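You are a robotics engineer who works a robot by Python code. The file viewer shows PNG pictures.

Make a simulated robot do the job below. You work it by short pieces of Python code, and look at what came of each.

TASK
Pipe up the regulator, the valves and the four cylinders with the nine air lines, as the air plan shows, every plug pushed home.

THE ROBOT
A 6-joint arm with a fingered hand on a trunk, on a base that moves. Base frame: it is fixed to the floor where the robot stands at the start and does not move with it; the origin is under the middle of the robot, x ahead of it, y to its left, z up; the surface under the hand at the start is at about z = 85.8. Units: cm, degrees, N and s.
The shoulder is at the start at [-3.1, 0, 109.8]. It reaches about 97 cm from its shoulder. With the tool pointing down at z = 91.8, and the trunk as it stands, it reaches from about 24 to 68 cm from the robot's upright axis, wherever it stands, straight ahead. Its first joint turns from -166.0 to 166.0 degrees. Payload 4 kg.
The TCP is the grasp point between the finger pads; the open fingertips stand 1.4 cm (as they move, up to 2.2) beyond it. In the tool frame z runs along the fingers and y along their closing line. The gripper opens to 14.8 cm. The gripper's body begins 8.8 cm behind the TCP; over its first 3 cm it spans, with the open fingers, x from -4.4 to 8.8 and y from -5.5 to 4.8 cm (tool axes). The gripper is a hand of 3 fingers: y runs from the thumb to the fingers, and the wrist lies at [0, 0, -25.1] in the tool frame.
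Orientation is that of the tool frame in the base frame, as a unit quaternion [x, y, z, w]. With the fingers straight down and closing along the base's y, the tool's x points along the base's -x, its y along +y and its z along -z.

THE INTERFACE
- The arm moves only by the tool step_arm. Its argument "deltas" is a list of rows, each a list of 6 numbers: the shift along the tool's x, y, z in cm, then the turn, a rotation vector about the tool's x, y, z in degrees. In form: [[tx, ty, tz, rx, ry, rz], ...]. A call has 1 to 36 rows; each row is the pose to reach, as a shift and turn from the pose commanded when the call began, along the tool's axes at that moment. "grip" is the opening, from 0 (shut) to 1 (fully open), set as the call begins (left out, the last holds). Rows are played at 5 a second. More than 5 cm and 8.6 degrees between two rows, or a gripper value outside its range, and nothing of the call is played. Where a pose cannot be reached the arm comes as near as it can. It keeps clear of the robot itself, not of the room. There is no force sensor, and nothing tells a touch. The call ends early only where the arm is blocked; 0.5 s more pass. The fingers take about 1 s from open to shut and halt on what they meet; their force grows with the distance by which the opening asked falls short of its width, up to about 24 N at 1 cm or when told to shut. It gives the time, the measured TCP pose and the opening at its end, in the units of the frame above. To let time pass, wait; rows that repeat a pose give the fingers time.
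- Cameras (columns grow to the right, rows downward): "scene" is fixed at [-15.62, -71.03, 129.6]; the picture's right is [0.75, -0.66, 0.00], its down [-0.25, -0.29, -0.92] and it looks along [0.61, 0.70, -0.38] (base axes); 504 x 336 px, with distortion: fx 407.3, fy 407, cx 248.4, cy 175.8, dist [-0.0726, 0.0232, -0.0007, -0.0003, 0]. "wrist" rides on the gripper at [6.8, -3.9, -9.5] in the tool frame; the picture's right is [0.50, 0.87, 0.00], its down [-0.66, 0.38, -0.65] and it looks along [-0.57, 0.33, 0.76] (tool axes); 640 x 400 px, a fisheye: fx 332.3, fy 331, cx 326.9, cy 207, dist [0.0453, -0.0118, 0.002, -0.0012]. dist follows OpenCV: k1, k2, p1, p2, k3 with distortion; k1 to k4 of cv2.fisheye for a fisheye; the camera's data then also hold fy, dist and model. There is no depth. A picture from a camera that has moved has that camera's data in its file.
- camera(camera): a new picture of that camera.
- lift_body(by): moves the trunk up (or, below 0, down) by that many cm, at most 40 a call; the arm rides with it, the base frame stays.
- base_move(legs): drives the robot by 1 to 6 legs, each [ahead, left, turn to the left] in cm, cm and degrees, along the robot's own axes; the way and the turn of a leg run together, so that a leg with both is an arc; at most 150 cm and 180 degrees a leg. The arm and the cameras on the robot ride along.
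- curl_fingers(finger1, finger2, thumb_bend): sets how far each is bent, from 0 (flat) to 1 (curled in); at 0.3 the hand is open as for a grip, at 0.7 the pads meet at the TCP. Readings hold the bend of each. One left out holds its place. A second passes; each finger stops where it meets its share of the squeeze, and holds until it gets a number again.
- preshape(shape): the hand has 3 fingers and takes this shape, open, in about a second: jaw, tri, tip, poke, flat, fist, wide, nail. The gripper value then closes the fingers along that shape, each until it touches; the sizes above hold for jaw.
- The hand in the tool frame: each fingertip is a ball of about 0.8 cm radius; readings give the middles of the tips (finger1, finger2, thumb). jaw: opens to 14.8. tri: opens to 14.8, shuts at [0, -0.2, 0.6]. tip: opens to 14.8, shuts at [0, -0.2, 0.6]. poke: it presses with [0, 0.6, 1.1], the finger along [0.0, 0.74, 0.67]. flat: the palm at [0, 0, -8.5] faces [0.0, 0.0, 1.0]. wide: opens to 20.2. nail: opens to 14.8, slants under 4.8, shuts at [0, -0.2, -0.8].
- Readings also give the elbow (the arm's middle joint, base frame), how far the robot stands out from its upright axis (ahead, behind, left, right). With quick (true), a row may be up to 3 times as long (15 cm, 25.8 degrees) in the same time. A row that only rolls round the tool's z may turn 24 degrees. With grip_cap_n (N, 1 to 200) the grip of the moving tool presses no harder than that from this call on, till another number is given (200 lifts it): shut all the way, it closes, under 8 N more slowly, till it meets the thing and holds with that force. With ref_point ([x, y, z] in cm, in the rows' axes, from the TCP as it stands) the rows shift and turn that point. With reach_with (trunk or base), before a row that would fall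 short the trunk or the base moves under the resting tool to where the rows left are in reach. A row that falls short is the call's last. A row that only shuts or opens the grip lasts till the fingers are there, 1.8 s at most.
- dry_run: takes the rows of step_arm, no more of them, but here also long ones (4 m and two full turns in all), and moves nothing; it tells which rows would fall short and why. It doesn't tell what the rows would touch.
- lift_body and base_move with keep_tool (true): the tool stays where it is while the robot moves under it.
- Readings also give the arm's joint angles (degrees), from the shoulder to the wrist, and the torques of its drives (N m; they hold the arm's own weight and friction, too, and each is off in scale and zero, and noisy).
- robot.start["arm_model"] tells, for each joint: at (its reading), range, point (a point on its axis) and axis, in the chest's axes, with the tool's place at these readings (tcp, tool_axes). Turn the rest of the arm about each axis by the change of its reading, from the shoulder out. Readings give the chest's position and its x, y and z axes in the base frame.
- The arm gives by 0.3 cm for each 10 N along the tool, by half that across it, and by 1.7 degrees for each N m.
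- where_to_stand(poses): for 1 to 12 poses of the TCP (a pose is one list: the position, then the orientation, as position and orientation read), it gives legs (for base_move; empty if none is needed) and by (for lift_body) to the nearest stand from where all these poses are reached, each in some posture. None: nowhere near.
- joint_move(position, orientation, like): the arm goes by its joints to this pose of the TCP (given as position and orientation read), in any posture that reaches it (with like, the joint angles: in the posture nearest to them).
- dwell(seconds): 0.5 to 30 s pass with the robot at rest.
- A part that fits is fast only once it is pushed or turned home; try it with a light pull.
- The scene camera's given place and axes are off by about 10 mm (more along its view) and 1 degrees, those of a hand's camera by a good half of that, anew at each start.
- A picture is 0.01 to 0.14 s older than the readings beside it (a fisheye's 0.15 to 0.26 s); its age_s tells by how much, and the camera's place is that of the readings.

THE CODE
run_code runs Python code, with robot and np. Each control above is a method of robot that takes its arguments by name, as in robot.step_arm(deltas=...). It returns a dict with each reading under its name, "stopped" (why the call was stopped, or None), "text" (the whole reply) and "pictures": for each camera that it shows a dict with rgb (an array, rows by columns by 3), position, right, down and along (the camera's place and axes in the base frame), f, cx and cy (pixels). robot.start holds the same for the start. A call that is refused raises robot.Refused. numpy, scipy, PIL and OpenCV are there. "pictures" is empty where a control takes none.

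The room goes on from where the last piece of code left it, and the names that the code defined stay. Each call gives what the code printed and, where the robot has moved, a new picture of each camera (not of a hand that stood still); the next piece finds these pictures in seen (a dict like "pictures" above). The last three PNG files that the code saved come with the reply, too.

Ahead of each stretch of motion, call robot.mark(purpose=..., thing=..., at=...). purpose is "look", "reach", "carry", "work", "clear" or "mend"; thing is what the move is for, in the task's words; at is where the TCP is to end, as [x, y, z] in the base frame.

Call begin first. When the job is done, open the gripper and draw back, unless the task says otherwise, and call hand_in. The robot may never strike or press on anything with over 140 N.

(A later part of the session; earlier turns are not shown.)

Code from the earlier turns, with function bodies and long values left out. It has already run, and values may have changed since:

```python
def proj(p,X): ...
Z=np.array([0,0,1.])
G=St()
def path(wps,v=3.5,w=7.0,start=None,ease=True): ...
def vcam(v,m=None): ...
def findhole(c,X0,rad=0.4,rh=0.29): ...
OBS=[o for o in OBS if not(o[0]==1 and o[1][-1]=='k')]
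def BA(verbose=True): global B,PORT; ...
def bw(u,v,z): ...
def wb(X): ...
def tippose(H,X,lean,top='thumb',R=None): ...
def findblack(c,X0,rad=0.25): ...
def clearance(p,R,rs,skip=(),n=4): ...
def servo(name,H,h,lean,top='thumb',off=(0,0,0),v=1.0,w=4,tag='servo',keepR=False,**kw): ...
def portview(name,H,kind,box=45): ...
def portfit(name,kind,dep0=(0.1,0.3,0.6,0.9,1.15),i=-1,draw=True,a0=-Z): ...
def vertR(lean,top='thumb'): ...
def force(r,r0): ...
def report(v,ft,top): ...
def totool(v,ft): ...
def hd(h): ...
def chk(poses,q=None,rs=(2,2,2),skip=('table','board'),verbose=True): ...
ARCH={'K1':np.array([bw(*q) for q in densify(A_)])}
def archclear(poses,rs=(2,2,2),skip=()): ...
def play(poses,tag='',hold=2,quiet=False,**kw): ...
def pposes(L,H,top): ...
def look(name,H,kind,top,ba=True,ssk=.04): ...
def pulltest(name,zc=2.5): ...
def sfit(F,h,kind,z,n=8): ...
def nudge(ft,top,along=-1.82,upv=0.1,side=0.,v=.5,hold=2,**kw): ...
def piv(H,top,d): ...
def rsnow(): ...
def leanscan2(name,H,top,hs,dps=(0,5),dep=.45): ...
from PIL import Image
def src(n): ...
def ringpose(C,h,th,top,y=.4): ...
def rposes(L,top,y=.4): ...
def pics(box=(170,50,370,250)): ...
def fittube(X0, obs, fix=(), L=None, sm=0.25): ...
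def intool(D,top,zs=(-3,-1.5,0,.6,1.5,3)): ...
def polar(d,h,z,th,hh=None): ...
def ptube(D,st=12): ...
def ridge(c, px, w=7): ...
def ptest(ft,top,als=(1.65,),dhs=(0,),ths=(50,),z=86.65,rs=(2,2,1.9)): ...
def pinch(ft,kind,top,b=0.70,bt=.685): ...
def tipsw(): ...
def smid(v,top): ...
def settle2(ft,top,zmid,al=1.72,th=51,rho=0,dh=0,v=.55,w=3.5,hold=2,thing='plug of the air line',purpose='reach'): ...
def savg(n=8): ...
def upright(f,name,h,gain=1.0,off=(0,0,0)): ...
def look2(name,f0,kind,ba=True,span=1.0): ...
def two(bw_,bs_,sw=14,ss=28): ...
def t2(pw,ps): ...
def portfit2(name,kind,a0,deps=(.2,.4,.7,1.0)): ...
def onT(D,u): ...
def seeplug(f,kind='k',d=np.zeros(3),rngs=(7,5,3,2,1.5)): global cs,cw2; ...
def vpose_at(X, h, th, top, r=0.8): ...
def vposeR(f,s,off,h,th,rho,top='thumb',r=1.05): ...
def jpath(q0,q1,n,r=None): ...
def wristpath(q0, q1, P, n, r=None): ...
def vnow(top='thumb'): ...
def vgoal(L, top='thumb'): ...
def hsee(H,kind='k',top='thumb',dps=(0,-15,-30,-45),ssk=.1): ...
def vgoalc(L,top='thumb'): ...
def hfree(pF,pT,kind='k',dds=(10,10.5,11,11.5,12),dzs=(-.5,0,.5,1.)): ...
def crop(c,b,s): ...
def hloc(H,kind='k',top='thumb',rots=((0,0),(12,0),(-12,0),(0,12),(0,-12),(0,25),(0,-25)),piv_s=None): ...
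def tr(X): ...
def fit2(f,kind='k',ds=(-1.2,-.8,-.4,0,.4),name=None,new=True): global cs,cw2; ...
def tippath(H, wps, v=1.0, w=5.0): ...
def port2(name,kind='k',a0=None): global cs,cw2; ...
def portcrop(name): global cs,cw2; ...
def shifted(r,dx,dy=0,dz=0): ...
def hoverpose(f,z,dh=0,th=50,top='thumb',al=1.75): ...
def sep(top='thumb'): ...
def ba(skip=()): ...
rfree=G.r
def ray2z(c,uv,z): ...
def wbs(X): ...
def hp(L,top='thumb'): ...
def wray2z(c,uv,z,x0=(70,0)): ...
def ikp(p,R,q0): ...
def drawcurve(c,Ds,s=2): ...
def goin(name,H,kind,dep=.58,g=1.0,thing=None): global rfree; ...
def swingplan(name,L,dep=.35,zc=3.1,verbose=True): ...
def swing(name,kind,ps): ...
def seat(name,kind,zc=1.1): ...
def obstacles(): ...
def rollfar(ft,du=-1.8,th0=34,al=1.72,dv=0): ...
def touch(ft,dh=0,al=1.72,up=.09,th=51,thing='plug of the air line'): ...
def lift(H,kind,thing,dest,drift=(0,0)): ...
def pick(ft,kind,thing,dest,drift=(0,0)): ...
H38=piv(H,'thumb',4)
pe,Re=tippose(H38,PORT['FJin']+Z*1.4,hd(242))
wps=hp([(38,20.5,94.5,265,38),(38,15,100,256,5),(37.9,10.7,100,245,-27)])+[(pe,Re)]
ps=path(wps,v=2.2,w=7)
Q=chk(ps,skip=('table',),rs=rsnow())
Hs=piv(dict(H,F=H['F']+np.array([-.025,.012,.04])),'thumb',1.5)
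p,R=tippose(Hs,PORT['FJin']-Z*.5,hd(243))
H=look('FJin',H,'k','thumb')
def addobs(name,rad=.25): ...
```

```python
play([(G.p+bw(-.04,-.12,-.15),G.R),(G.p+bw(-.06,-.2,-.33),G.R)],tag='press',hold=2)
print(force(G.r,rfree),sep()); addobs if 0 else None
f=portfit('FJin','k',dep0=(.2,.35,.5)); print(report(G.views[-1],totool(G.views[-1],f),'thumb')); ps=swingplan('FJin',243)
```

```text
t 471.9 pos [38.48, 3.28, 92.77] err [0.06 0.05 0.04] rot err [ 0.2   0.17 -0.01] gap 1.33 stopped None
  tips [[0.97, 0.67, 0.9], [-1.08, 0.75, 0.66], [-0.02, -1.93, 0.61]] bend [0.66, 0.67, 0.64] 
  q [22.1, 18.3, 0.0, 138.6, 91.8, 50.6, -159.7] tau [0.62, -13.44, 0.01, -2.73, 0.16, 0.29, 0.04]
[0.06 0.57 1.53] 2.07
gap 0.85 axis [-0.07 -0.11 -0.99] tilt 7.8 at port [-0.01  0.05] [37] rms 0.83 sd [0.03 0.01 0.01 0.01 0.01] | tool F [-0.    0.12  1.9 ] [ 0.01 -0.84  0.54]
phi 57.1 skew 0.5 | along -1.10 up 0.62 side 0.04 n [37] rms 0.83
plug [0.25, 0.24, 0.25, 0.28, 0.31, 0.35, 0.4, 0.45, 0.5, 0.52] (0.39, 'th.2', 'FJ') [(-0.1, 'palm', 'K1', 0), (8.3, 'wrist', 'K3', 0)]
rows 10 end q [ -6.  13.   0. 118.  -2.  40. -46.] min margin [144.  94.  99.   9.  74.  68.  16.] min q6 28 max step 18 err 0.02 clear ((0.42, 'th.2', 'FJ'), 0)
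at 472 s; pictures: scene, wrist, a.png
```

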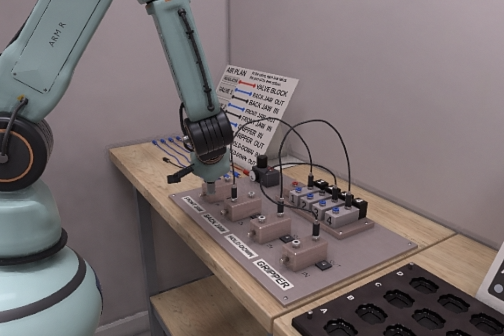

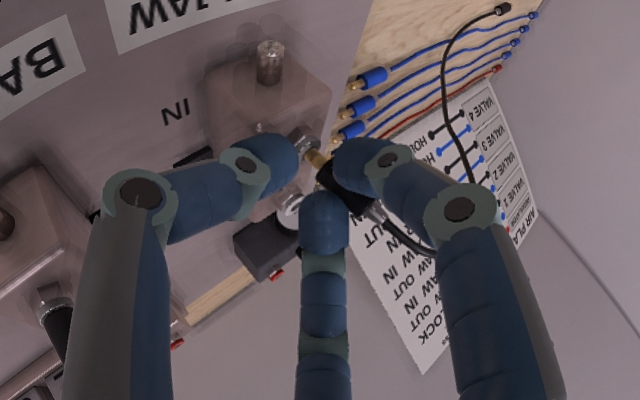

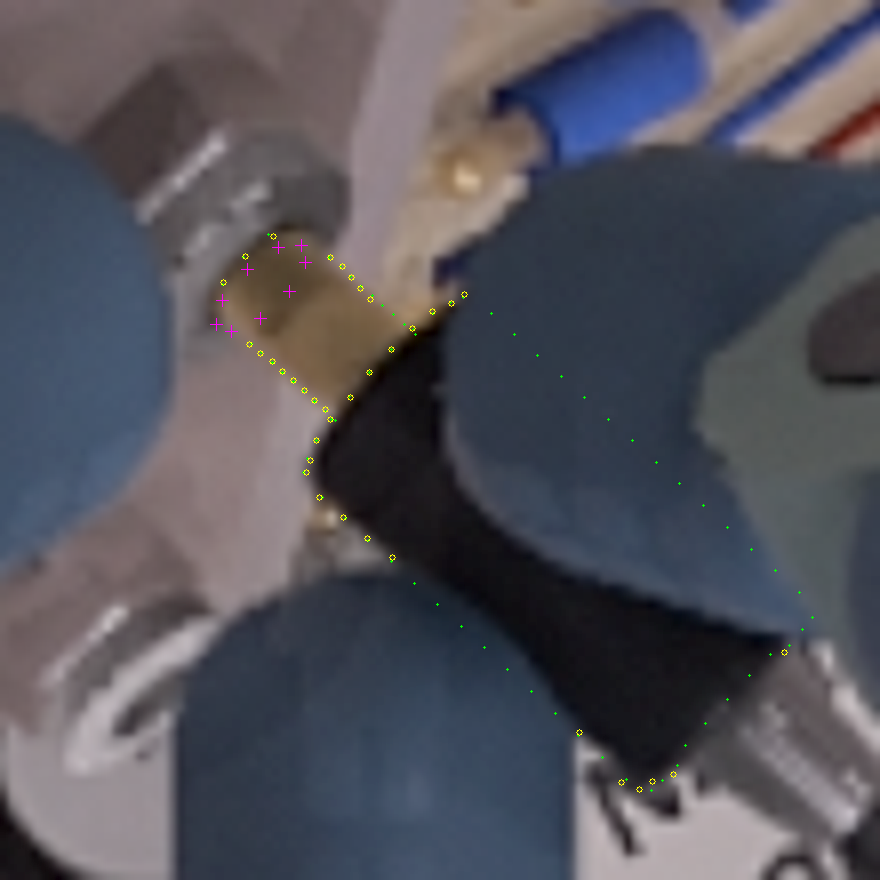

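```python
f=swing('FJin','k',ps)
```

```text
t 475.0 pos [39.23, 4.39, 93.83] err [-0.03  0.04 -0.07] rot err [ 0.16  0.14 -0.08] gap 2.53 stopped None
  tips [[1.88, 1.1, 0.57], [-1.83, 0.99, 0.6], [-0.07, -1.99, 0.63]] bend [0.63, 0.63, 0.63] 
  q [-6.2, 13.3, 0.0, 118.2, -1.6, 39.9, -46.0] tau [0.35, -14.52, 0.13, -4.97, 0.01, -0.14, 0.02]
gap 0.79 axis [-0.06 -0.13 -0.99] tilt 8.0 at port [0.14 0.04] [46] rms 0.97 sd [0.03 0.01 0.05 0.   0.01] | tool F [-0.06  0.19  2.28] [-0.01 -0.14  0.99]
TCP-port [ 0.05 -0.    3.06]
at 475 s; pictures: scene, wrist, a.png, b.png
```

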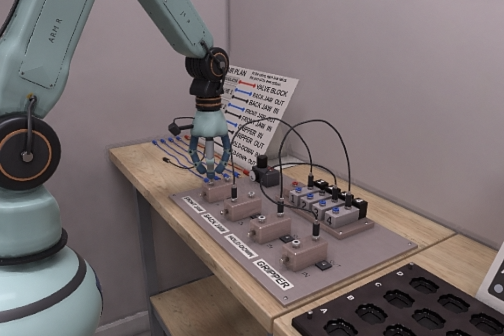

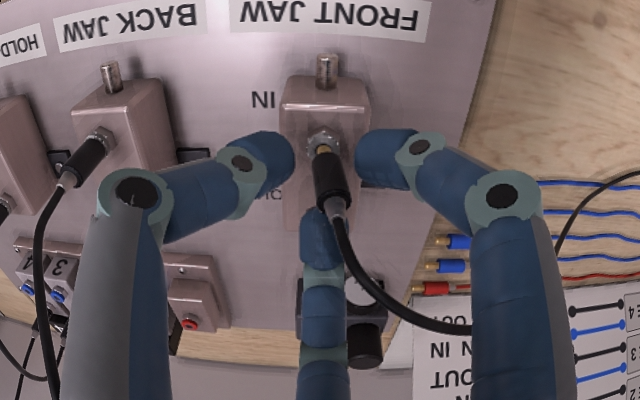

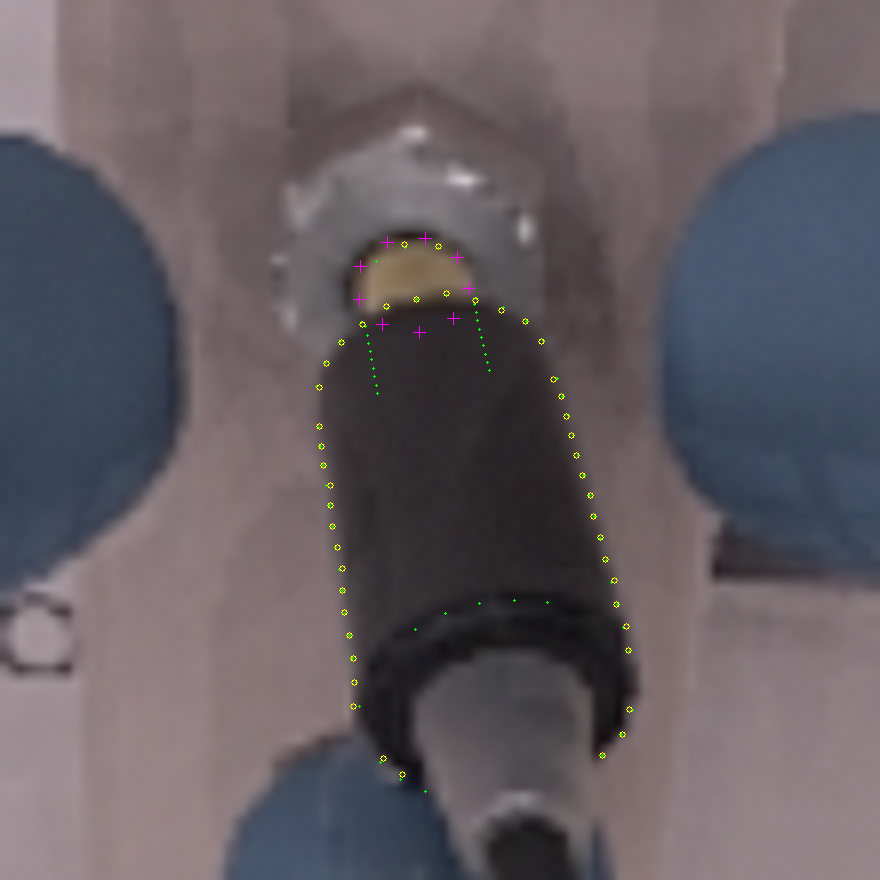

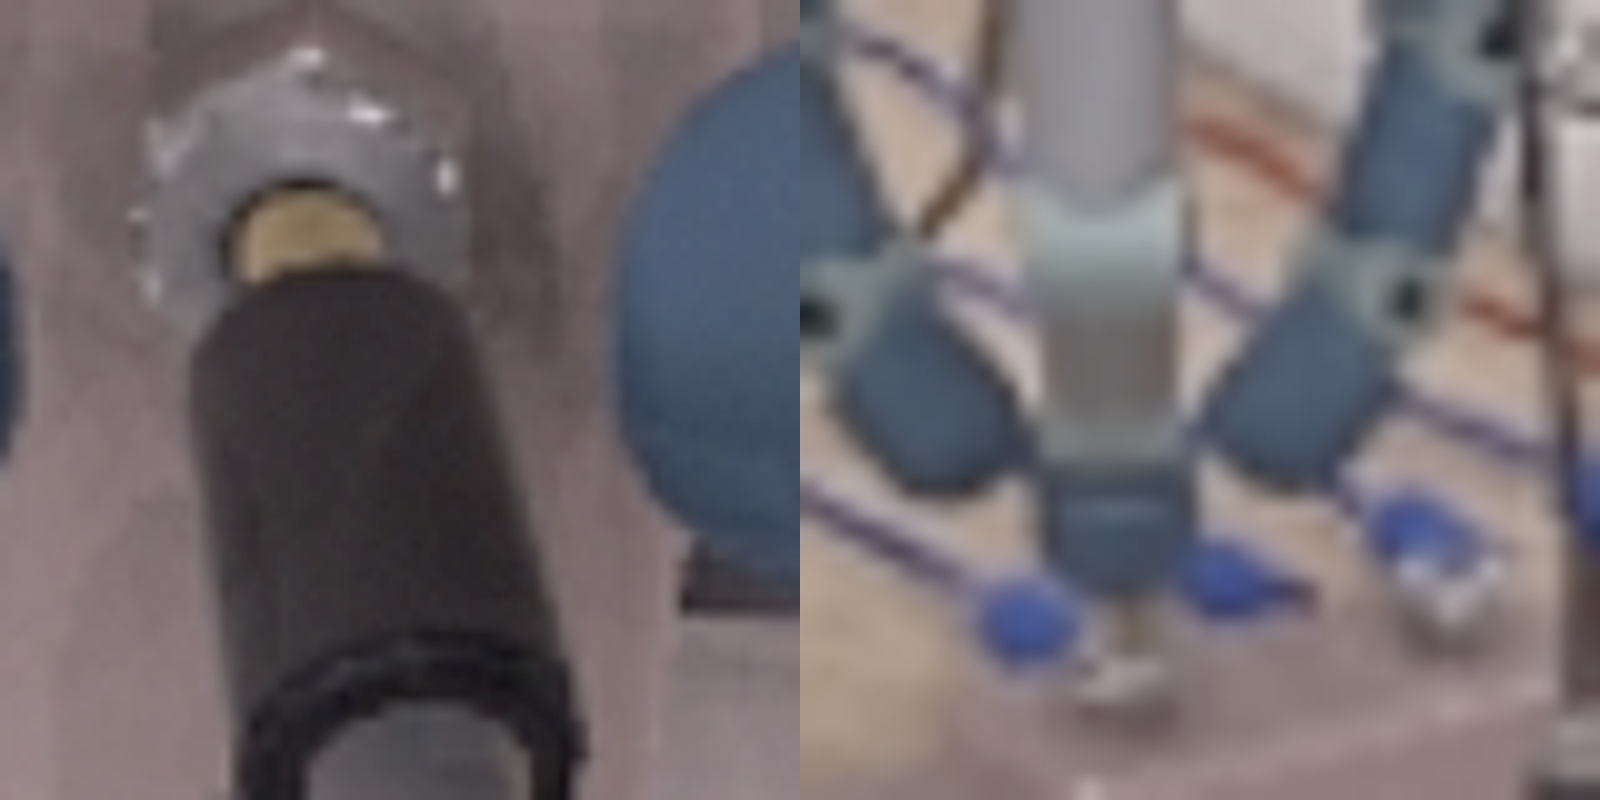

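```python
seat('FJin','k')
```

```text
t 478.0 pos [39.13, 4.29, 92.58] err [-0.09 -0.07  0.68] rot err [ 0.2  -0.11 -0.19] gap 0.77 stopped None
  tips [[0.97, 0.39, 0.62], [-1.11, 0.4, 0.5], [0.05, -0.79, 0.4]] bend [0.69, 0.68, 0.68] 
  q [-5.9, 14.5, 0.0, 118.8, -1.4, 37.7, -46.4] tau [-0.53, -6.0, -0.12, -1.42, 0.1, -0.94, 0.01]
  cmd 1.10 TCP over port 1.78 force [-2.86 -1.9  21.25]
  cmd 2.40 TCP over port 2.03 force [-0.79 -2.29 -9.2 ]
at 479 s; pictures: scene, wrist, a.png, b.png
```

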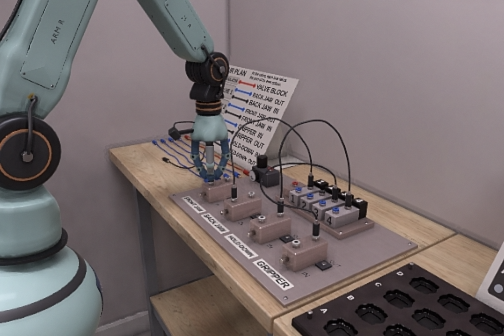

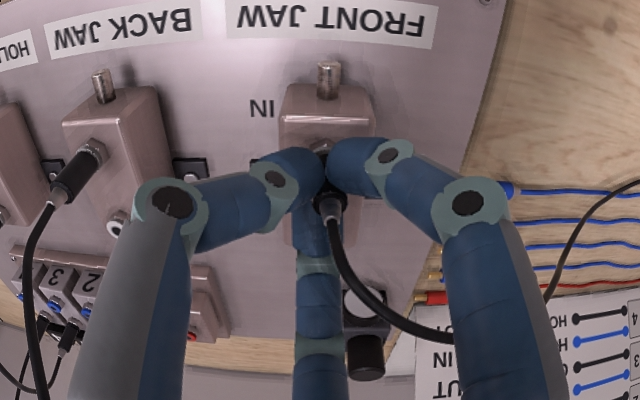

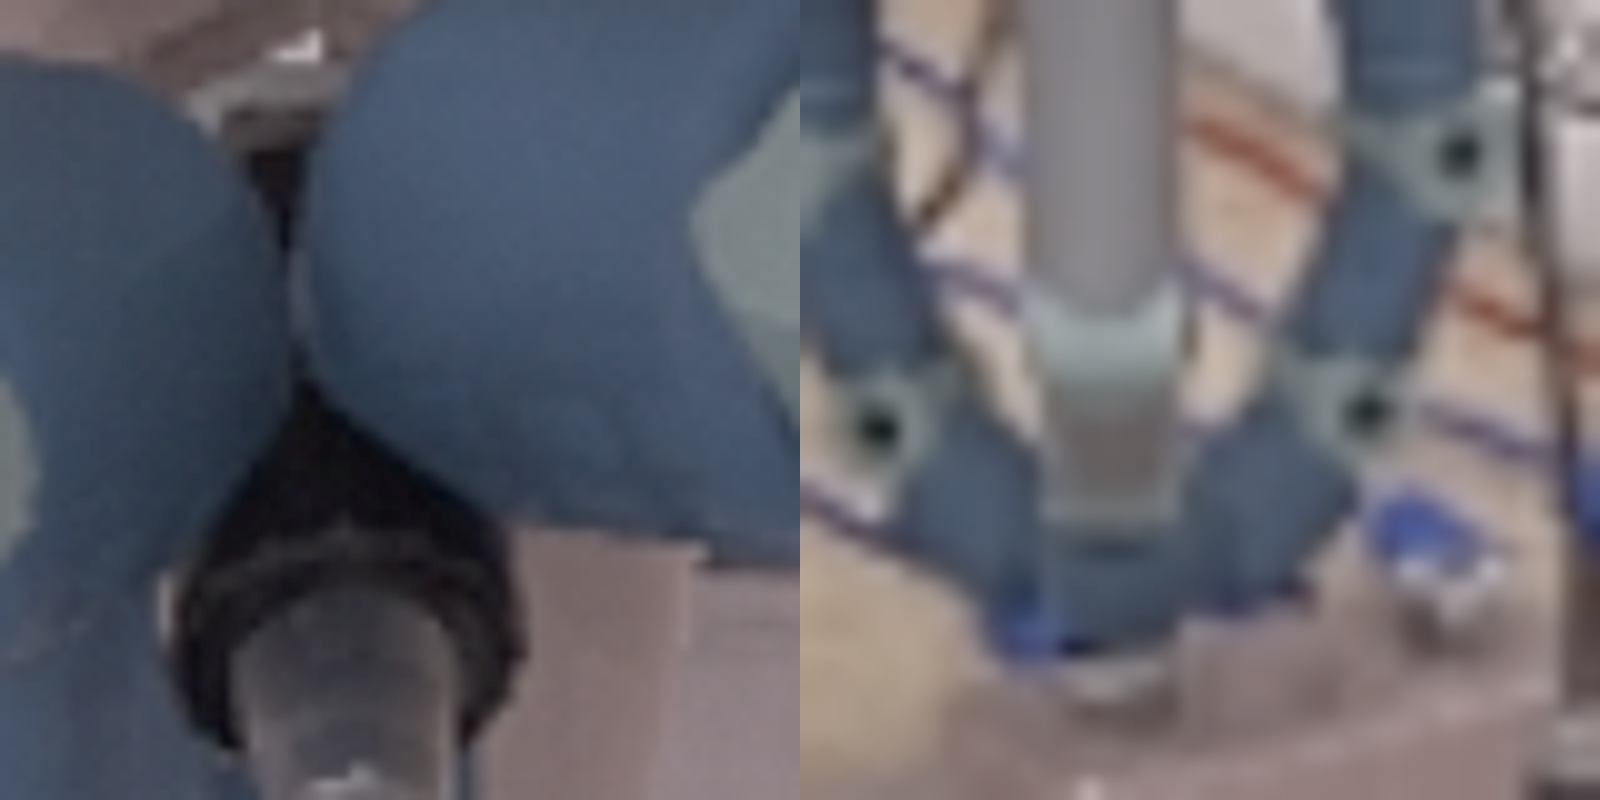

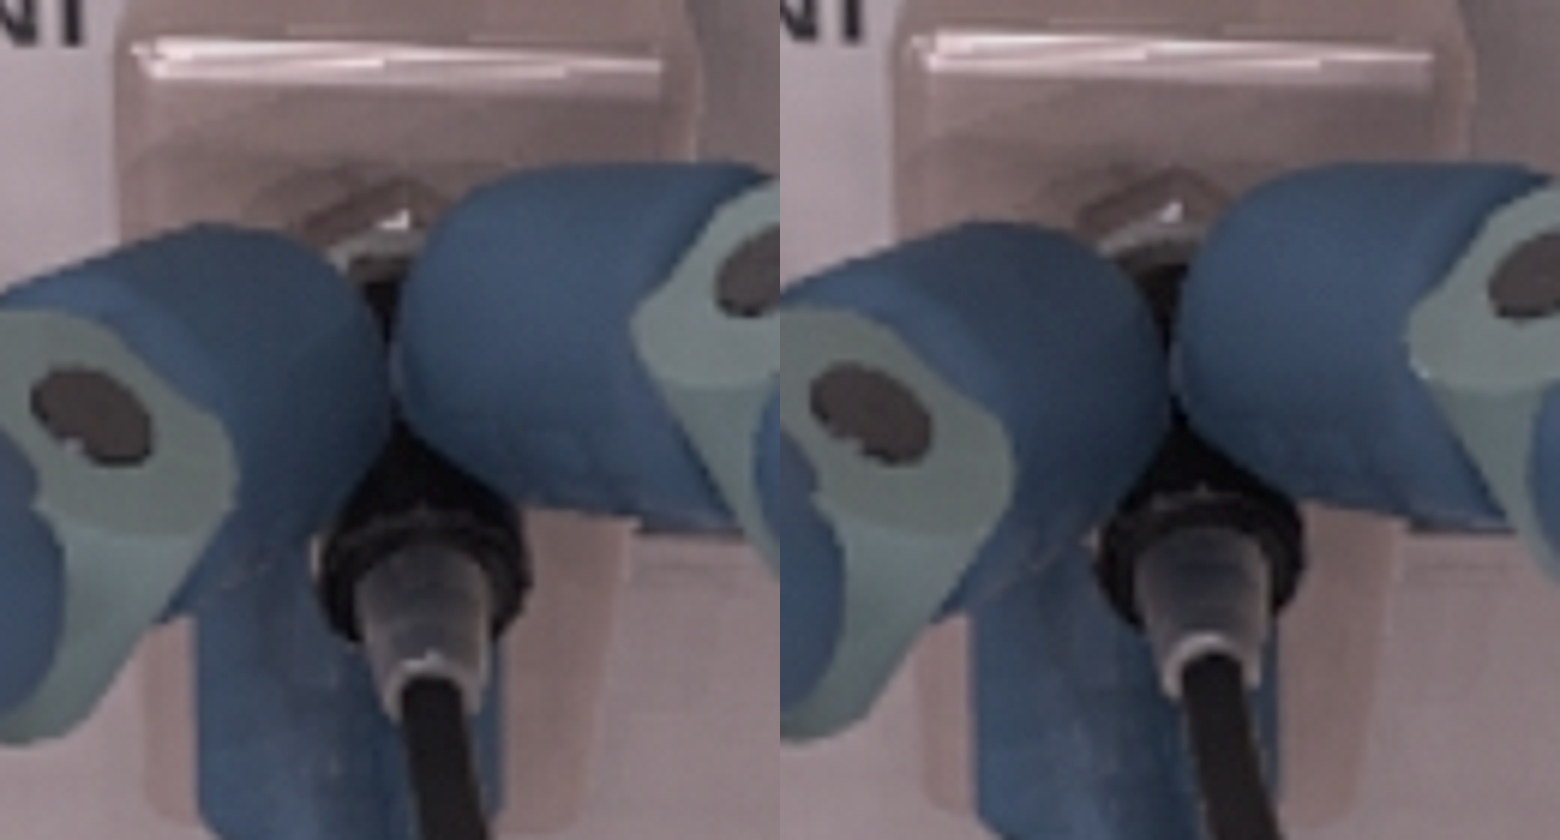

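```python
cs=savg(10); fT=sfit(ray2z(cs,(163.5,159),85.6),90,'k',85.6)
Image.fromarray(crop(cs,(200,100,380,270),7)).save('s.png')
print([(i,G.views[i]['tag']) for i in range(len(G.views)-16,len(G.views))])
iv=[i for i in range(len(G.views)) if G.views[i]['tag']=='swing'][-1]
Image.fromarray(np.hstack([crop(vcam(G.views[iv]),(0,100,200,400),4),crop(vcam(G.views[iv-9]),(0,0,200,300),4)])).save('a.png')
```

```text
scene: F [39.4 47.2 85.6] heading 97 [36] 0.22
[(222, 'settle'), (223, 'pinch'), (224, 'lift'), (225, 'down'), (226, 'hover'), (227, 'roll'), (228, 'settle'), (229, 'pinch'), (230, 'lift'), (231, 'hover'), (232, 'servo'), (233, 'enter'), (234, 'press'), (235, 'swing'), (236, 'push'), (237, 'pull')]
at 479 s; pictures: c.png, s.png, a.png
```

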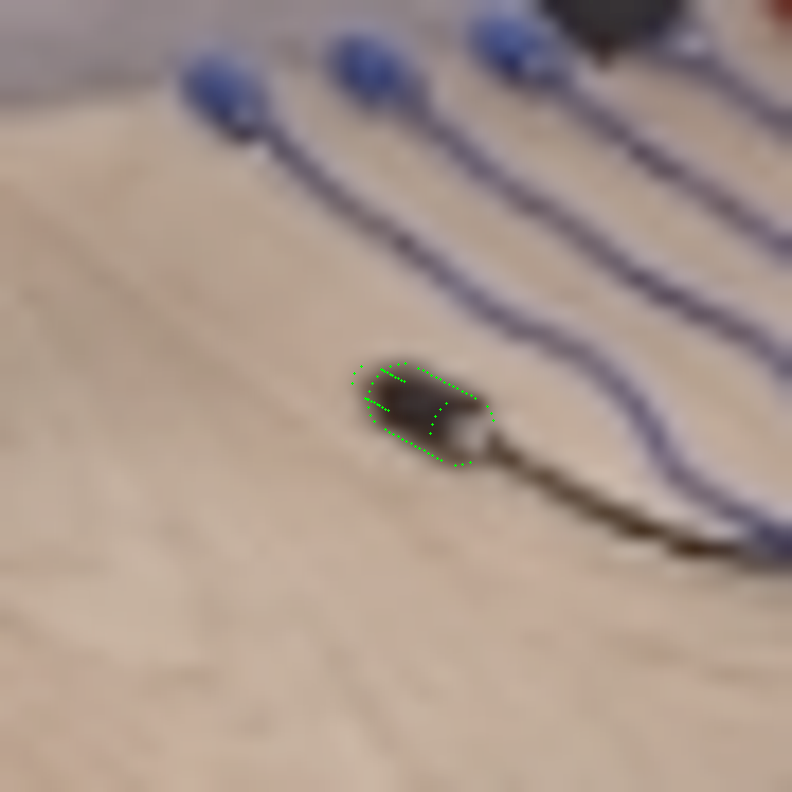

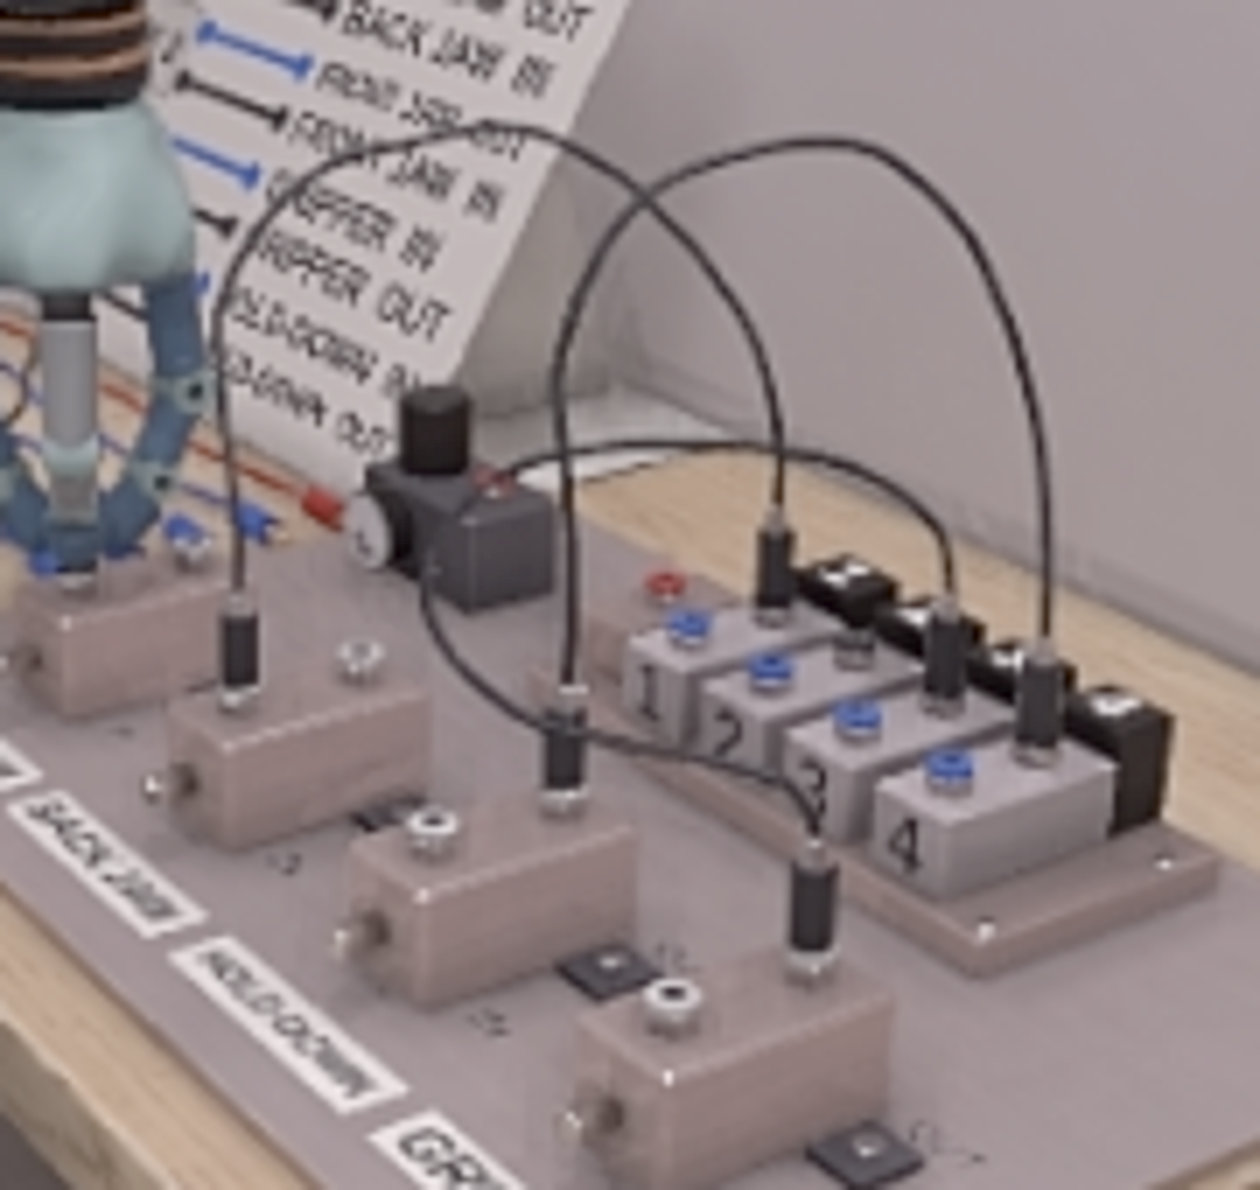

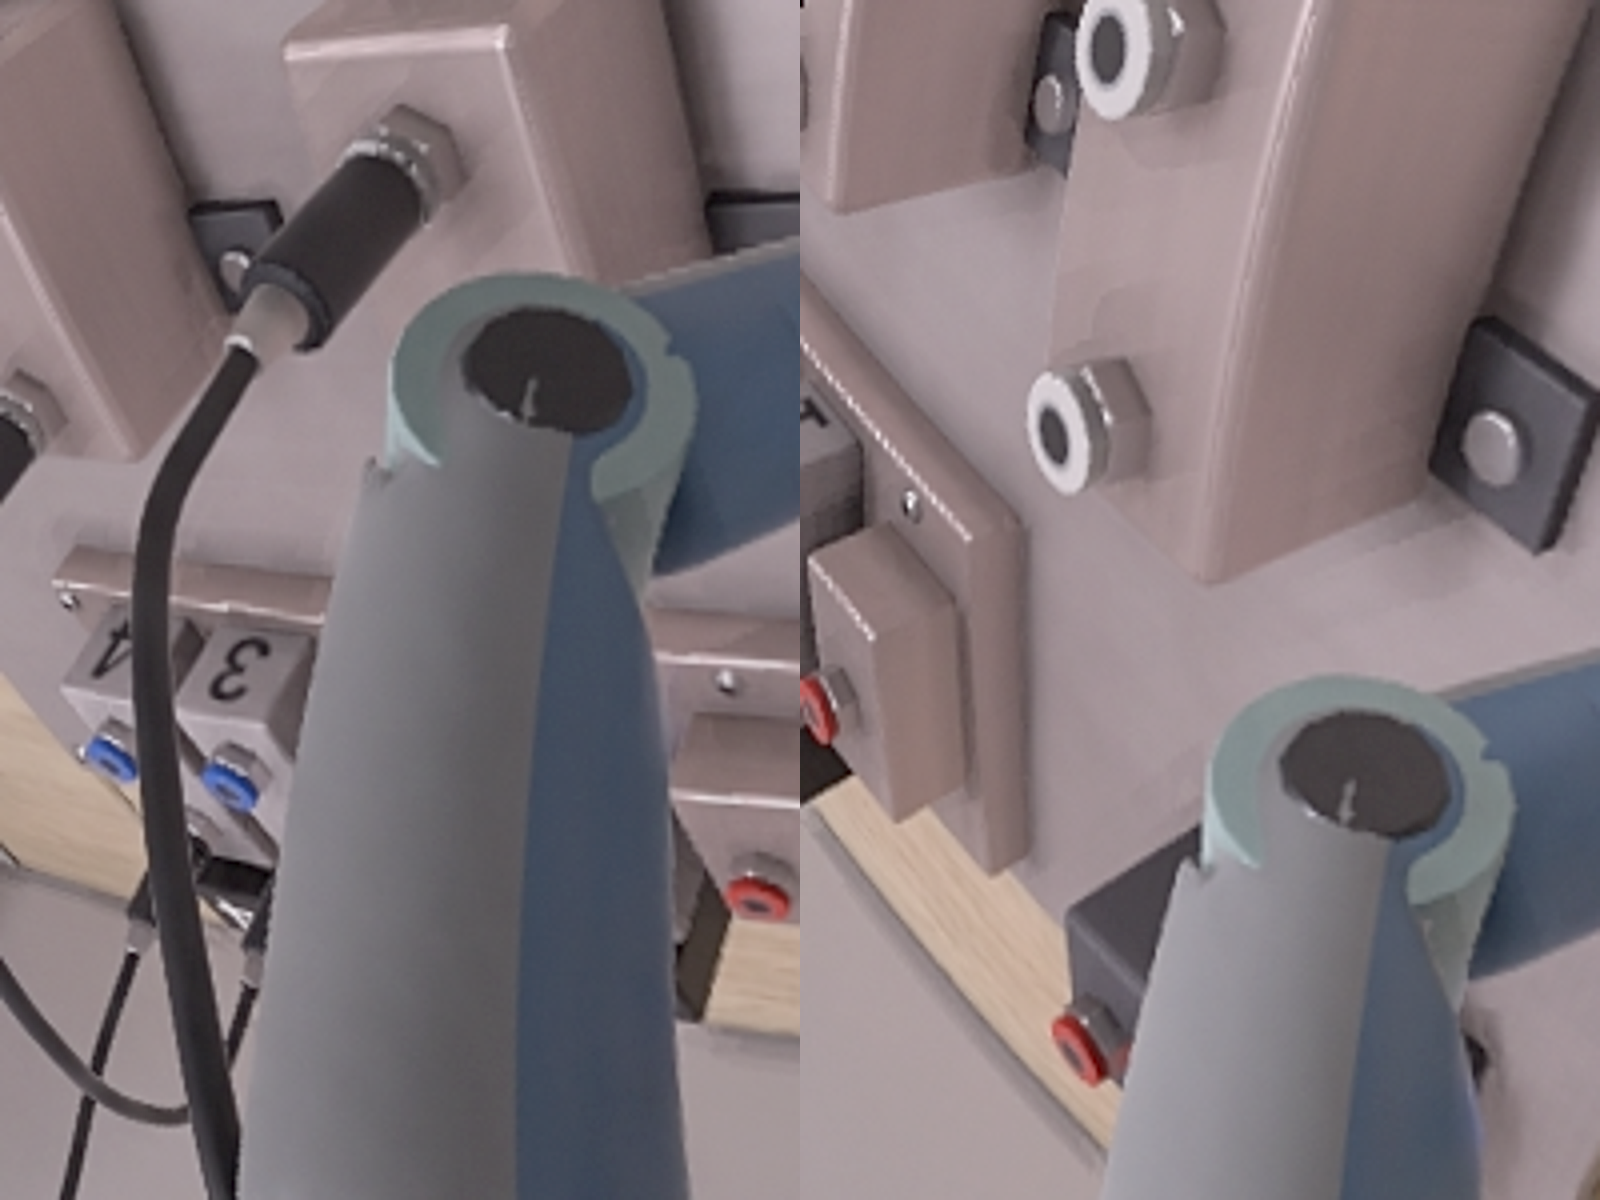

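```python
Image.fromarray(crop(vcam(G.views[230]),(0,0,160,200),7)).save('a.png')
Image.fromarray(crop(vcam(G.views[237]),(0,200,120,400),7)).save('b.png')
Image.fromarray(crop(vcam(G.views[231]),(0,200,120,400),7)).save('c.png')
print(wb(vcam(G.views[230])['position']))
```

```text
[31.85 28.22 97.96]
at 479 s; pictures: a.png, b.png, c.png
```

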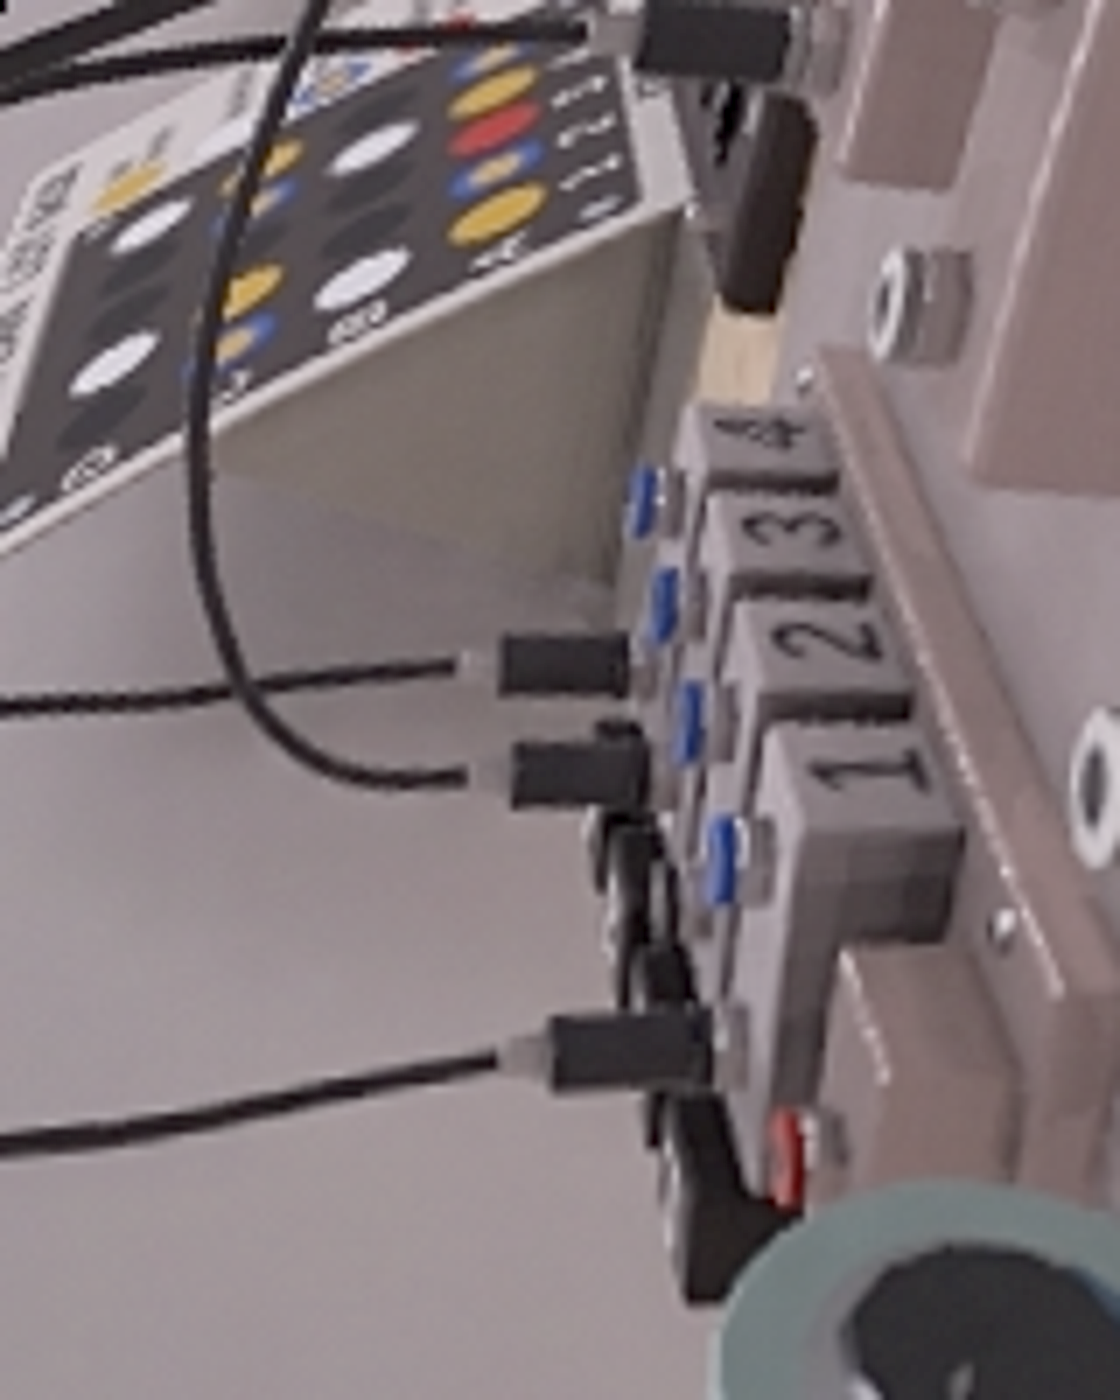

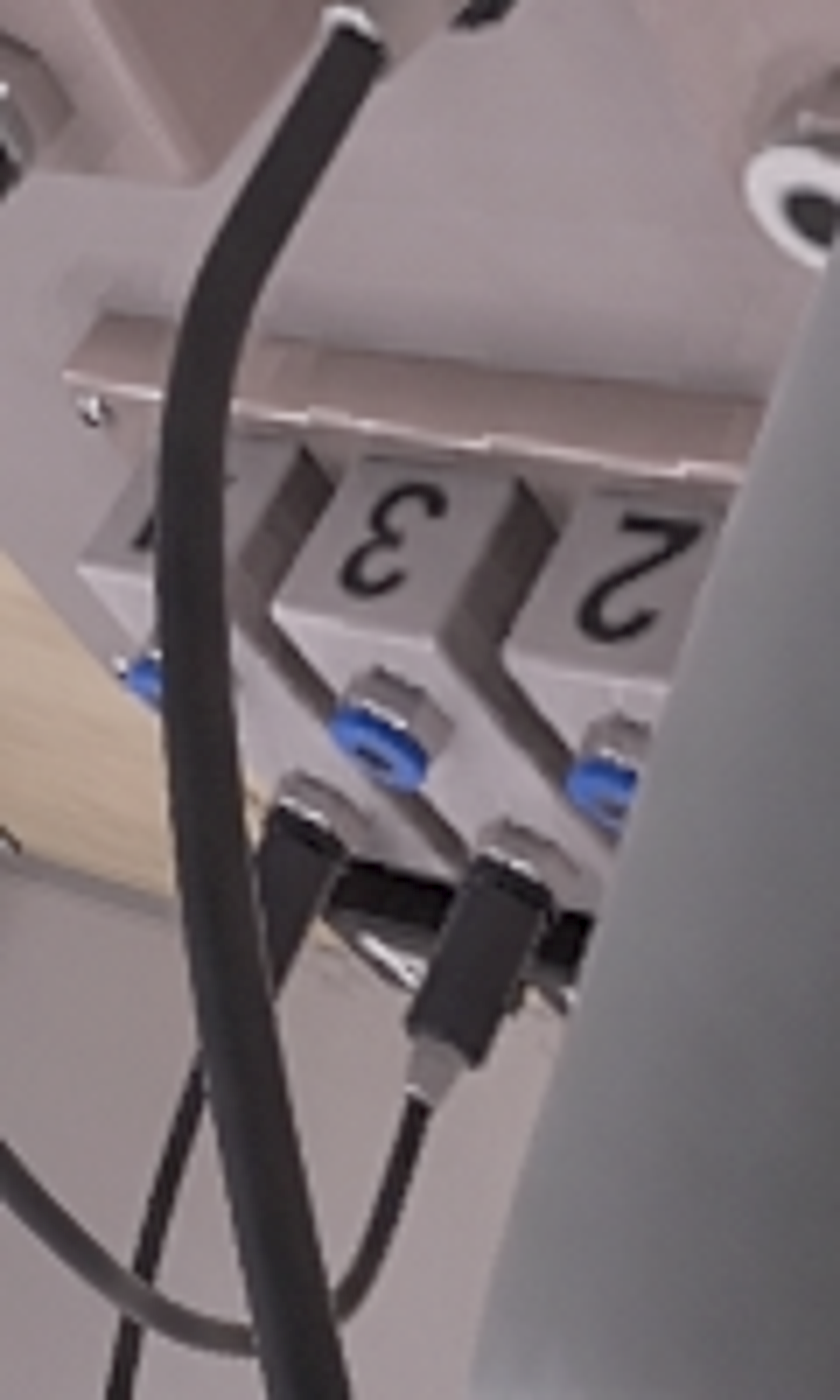

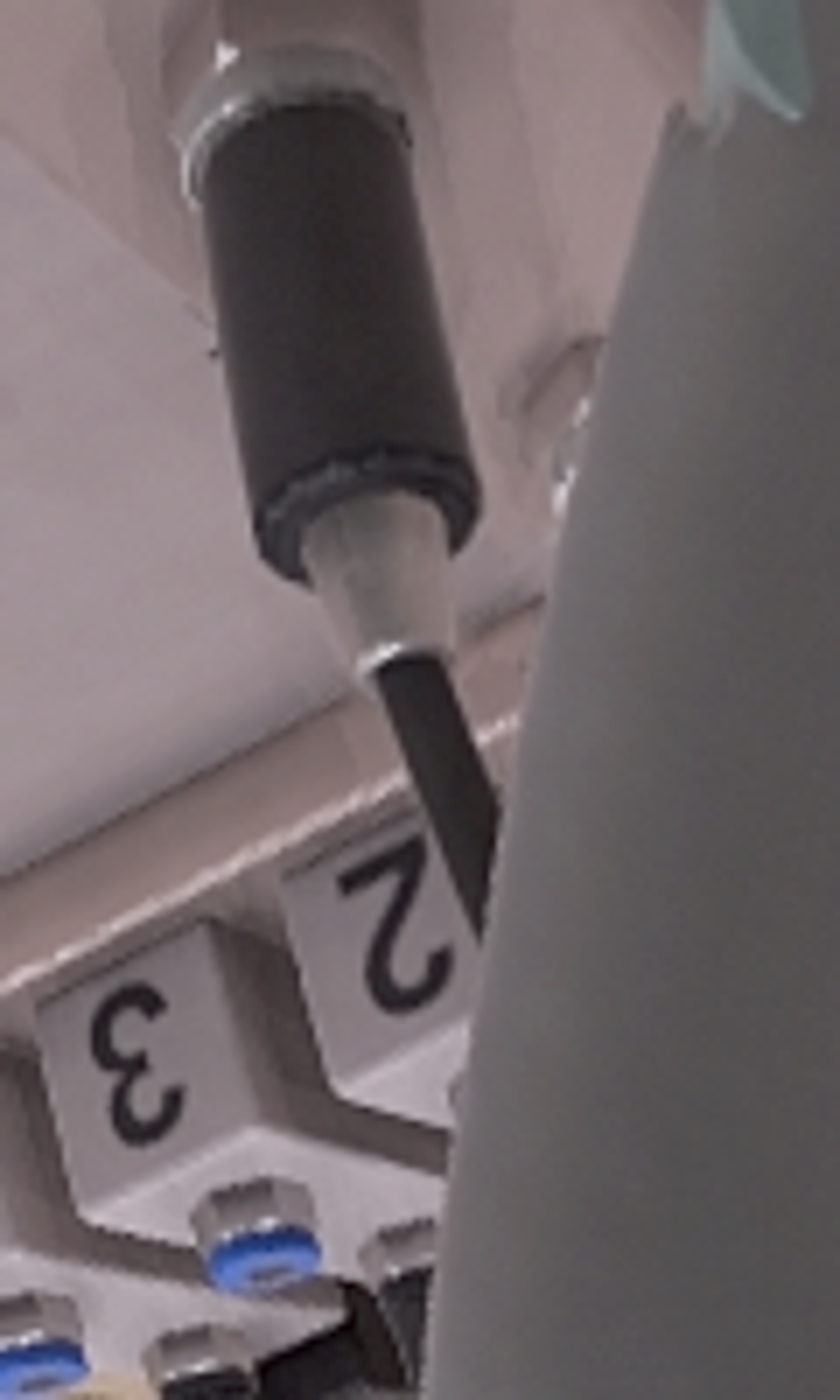

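```python
c230=vcam(G.views[230]); c237=vcam(G.views[237])
def px(L,o,s): return (np.array(L,float)+.0)/s+np.array(o)-.5
s3=px([(815,845),(800,800),(750,770),(680,757),(600,742),(520,715),(460,668),(425,600),(440,540),(500,478),(570,452),(660,442),(760,448),(850,468),(915,505),(945,555),(948,595)],(200,100),7)
w3=px([(465,775),(380,775),(300,745),(240,680),(205,560),(200,440),(215,290),(260,140),(315,5)],(0,0),7)
w3b=px([(420,1100),(385,1230),(345,1310),(230,1342),(130,1300),(50,1225),(5,1165)],(0,200),7)
X0=[bw(*x) for x in [(42.6,-22.8,94),(41.3,-21,96),(39.3,-18,95.8),(38,-14.5,96),(38.5,-11,97.3),(41,-8.8,99),(44.3,-8,100),(48,-8.5,100.2),(51.5,-9.8,99.7),(54.3,-11.2,98.6),(56.3,-12.3,96.8),(56.9,-12.6,94.1)]]
ARCH['K3']=fittube(X0,[(cs,s3),(c230,w3),(c237,w3b)],fix=[(0,PORT['GRout']+Z*3.25),(11,PORT['v3k']+Z*3.25)],L=38.5,sm=1.0)
s4=px([(570,680),(570,560),(563,440),(563,350),(590,260),(650,197),(730,158),(820,142),(900,168),(975,245),(1020,350),(1042,470),(1046,630)],(200,100),7)
w4=px([(585,32),(400,35),(200,60),(5,88),(455,665),(250,688),(5,707)],(0,0),7)
X0=[bw(*x) for x in [(42.6,-11.6,94),(42.5,-11.5,97.5),(42.4,-11.3,101),(43,-11.3,104.5),(44.8,-11.5,107.3),(48,-12.2,108.8),(51.5,-13.3,108.8),(54.3,-14.6,107),(56,-15.8,104),(56.7,-16.5,101),(56.9,-16.8,97.5),(56.9,-16.8,94.1)]]
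ARCH['K4']=fittube(X0,[(cs,s4),(c230,w4)],fix=[(0,PORT['HDout']+Z*3.25),(11,PORT['v4k']+Z*3.25)],L=38.5,sm=1.0)
for k in ('K3','K4'): print(k,np.round(wbs(ARCH[k][::16]),1).tolist())
def Hn(phi): return piv(H38,'thumb',phi-39.3)
rs=(1.42,1.42,1.92)
for L in range(-180,180,15):
    o=[]
    for phi in (35,45):
        p,R=tippose(Hn(phi),PORT['v2k']-Z*.55,hd(L)); o.append(clearance(p,R,rs,skip=('c_v2k',),n=1)[0])
    print(L,*o,'arch',[a[:3] for a in archclear([(p,R)],rs)[:2]],'| chuck',clearance(PORT['v2k']+Z*1.8,vertR(hd(L)),[1.1]*3,skip=('c_v2k',),n=1)[0],clearance(PORT['v2k']+Z*3.1,vertR(hd(L)),[2.05]*3,skip=('c_v2k',),n=1)[0])
```

```text
rms 0.48 length 38.7
rms 0.41 length 39.0
K3 [[42.6, -22.8, 94.0], [41.2, -20.6, 95.8], [39.3, -18.2, 95.8], [38.2, -15.4, 95.9], [38.0, -12.3, 96.4], [38.9, -9.6, 97.3], [41.1, -7.5, 98.2], [43.9, -6.7, 99.0], [46.9, -7.2, 99.4], [49.7, -8.5, 99.3], [52.5, -9.7, 98.8], [55.1, -11.1, 97.7], [56.7, -12.2, 95.6]]
K4 [[42.7, -11.5, 94.0], [43.0, -11.0, 97.1], [43.3, -10.2, 100.1], [43.6, -9.5, 103.1], [44.7, -9.2, 106.0], [47.0, -9.6, 108.1], [49.8, -10.7, 109.1], [52.6, -11.9, 108.9], [54.8, -13.2, 107.1], [56.1, -14.3, 104.5], [56.8, -15.2, 101.6], [57.0, -15.9, 98.6], [57.0, -16.5, 95.5]]
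-180 (0.22, 'th.2', 'c_v2b') (-0.36, 'th.1', 'c_v2b') arch [(-2.3, 'body', 'K4'), (-0.8, 'body', 'K3')] | chuck (0.39, 'f2.1', 'P_v3k') (0.69, 'f1.2', 'P_v1k')
-165 (0.25, 'th.2', 'c_v2b') (-0.18, 'th.2', 'c_v2b') arch [(-1.1, 'f2.1', 'K3'), (-0.6, 'body', 'K4')] | chuck (-0.25, 'f1.1', 'P_v1k') (-0.05, 'f1.2', 'P_v1k')
-150 (0.63, 'th.2', 'c_v2b') (0.27, 'th.1', 'c_v3b') arch [(-0.6, 'f2.1', 'K3'), (0.6, 'cam', 'K4')] | chuck (-0.53, 'f1.1', 'P_v1k') (-0.28, 'f1.2', 'P_v1k')
-135 (0.32, 'th.1', 'c_v3b') (-0.28, 'th.1', 'c_v3b') arch [(-1.3, 'cam', 'K4'), (-1.0, 'f1.0', 'K3')] | chuck (-0.25, 'f1.1', 'P_v1k') (-0.05, 'f1.2', 'P_v1k')
-120 (0.34, 'th.2', 'P_v3k') (-0.02, 'th.1', 'c_v3b') arch [(-1.1, 'f1.0', 'K3'), (-0.9, 'f2.0', 'K4')] | chuck (0.39, 'f1.1', 'P_v1k') (0.69, 'f1.2', 'P_v1k')
-105 (-0.59, 'th.2', 'P_v3k') (-0.62, 'th.2', 'P_v3k') arch [(-0.5, 'f1.0', 'K3'), (-0.4, 'palm', 'K4')] | chuck (-0.25, 'th.1', 'P_v3k') (-0.05, 'th.2', 'P_v3k')
-90 (-1.47, 'th.2', 'P_v3k') (-1.37, 'th.0', 'P_v4k') arch [(-1.1, 'th.0', 'K4'), (-0.4, 'f1.0', 'K3')] | chuck (-0.53, 'th.1', 'P_v3k') (-0.28, 'th.2', 'P_v3k')
-75 (-0.46, 'th.2', 'P_v3k') (-0.47, 'th.2', 'P_v3k') arch [(-0.9, 'palm', 'K4'), (-0.3, 'f1.0', 'K3')] | chuck (-0.25, 'th.1', 'P_v3k') (-0.05, 'th.2', 'P_v3k')
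-60 (0.24, 'th.2', 'sol3') (-0.41, 'th.1', 'sol3') arch [(-0.6, 'f1.0', 'K4'), (-0.5, 'f1.1', 'K3')] | chuck (0.39, 'th.1', 'P_v3k') (0.69, 'f2.2', 'P_v1k')
-45 (0.22, 'th.2', 'sol2') (-0.41, 'th.1', 'sol3') arch [(-0.9, 'f1.1', 'K3'), (0.6, 'f1.0', 'K4')] | chuck (-0.25, 'f2.1', 'P_v1k') (-0.05, 'f2.2', 'P_v1k')
-30 (0.19, 'th.2', 'sol2') (-2.66, 'wrist', 'wall') arch [(-0.9, 'f1.1', 'K3'), (1.6, 'f1.0', 'K4')] | chuck (-0.53, 'f2.1', 'P_v1k') (-0.28, 'f2.2', 'P_v1k')
-15 (-1.16, 'wrist', 'wall') (-4.43, 'wrist', 'wall') arch [(-0.2, 'f1.1', 'K3'), (1.0, 'f2.1', 'K1')] | chuck (-0.25, 'f2.1', 'P_v1k') (-0.05, 'f2.2', 'P_v1k')
0 (-1.57, 'wrist', 'wall') (-4.95, 'wrist', 'wall') arch [(0.4, 'f2.1', 'K1'), (0.5, 'f1.1', 'K3')] | chuck (0.39, 'f2.1', 'P_v1k') (0.69, 'f1.2', 'P_v3k')
15 (-0.93, 'wrist', 'wall') (-4.18, 'wrist', 'wall') arch [(-0.3, 'f2.1', 'K1'), (1.1, 'f1.1', 'K3')] | chuck (-0.25, 'f1.1', 'P_v3k') (-0.05, 'f1.2', 'P_v3k')
30 (0.19, 'th.2', 'sol2') (-2.18, 'wrist', 'wall') arch [(-1.1, 'f2.1', 'K1'), (1.8, 'f1.1', 'K3')] | chuck (-0.53, 'f1.1', 'P_v3k') (-0.28, 'f1.2', 'P_v3k')
45 (0.25, 'th.2', 'sol1') (-0.41, 'th.1', 'sol1') arch [(-1.0, 'f2.0', 'K1'), (2.5, 'f1.1', 'K3')] | chuck (-0.25, 'f1.1', 'P_v3k') (-0.05, 'f1.2', 'P_v3k')
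60 (0.24, 'th.2', 'sol1') (-0.41, 'th.1', 'sol1') arch [(-0.6, 'f2.0', 'K1'), (3.0, 'f1.2', 'K3')] | chuck (0.39, 'f1.1', 'P_v3k') (0.69, 'f1.2', 'P_v3k')
75 (-0.59, 'th.2', 'P_v1k') (-0.62, 'th.2', 'P_v1k') arch [(-0.4, 'palm', 'K1'), (3.4, 'f1.2', 'K3')] | chuck (-0.25, 'th.1', 'P_v1k') (-0.05, 'th.2', 'P_v1k')
90 (-1.47, 'th.2', 'P_v1k') (-1.37, 'th.1', 'P_v1k') arch [(-0.6, 'palm', 'K1'), (2.5, 'f2.0', 'K3')] | chuck (-0.53, 'th.1', 'P_v1k') (-0.28, 'th.2', 'P_v1k')
105 (-0.46, 'th.2', 'P_v1k') (-0.47, 'th.2', 'P_v1k') arch [(-0.9, 'body', 'K1'), (1.4, 'f2.0', 'K3')] | chuck (-0.25, 'th.1', 'P_v1k') (-0.05, 'th.2', 'P_v1k')
120 (0.42, 'th.1', 'c_v1b') (-0.09, 'th.1', 'c_v1b') arch [(-2.9, 'body', 'K1'), (0.4, 'f2.0', 'K3')] | chuck (0.39, 'th.1', 'P_v1k') (0.69, 'f2.2', 'P_v3k')
135 (0.34, 'th.1', 'c_v1b') (-0.22, 'th.1', 'c_v1b') arch [(-1.1, 'f1.0', 'K1'), (-0.5, 'f2.0', 'K3')] | chuck (-0.25, 'f2.1', 'P_v3k') (-0.05, 'f2.2', 'P_v3k')
150 (0.56, 'th.2', 'c_v2b') (0.27, 'th.2', 'c_v2b') arch [(-1.1, 'f1.0', 'K1'), (-1.1, 'f2.0', 'K3')] | chuck (-0.53, 'f2.1', 'P_v3k') (-0.28, 'f2.2', 'P_v3k')
165 (0.23, 'th.2', 'c_v2b') (-0.25, 'th.2', 'c_v2b') arch [(-0.8, 'body', 'K3'), (-0.2, 'f1.1', 'K1')] | chuck (-0.25, 'f2.1', 'P_v3k') (-0.05, 'f2.2', 'P_v3k')
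at 479 s; pictures: none, as the robot has not moved
```

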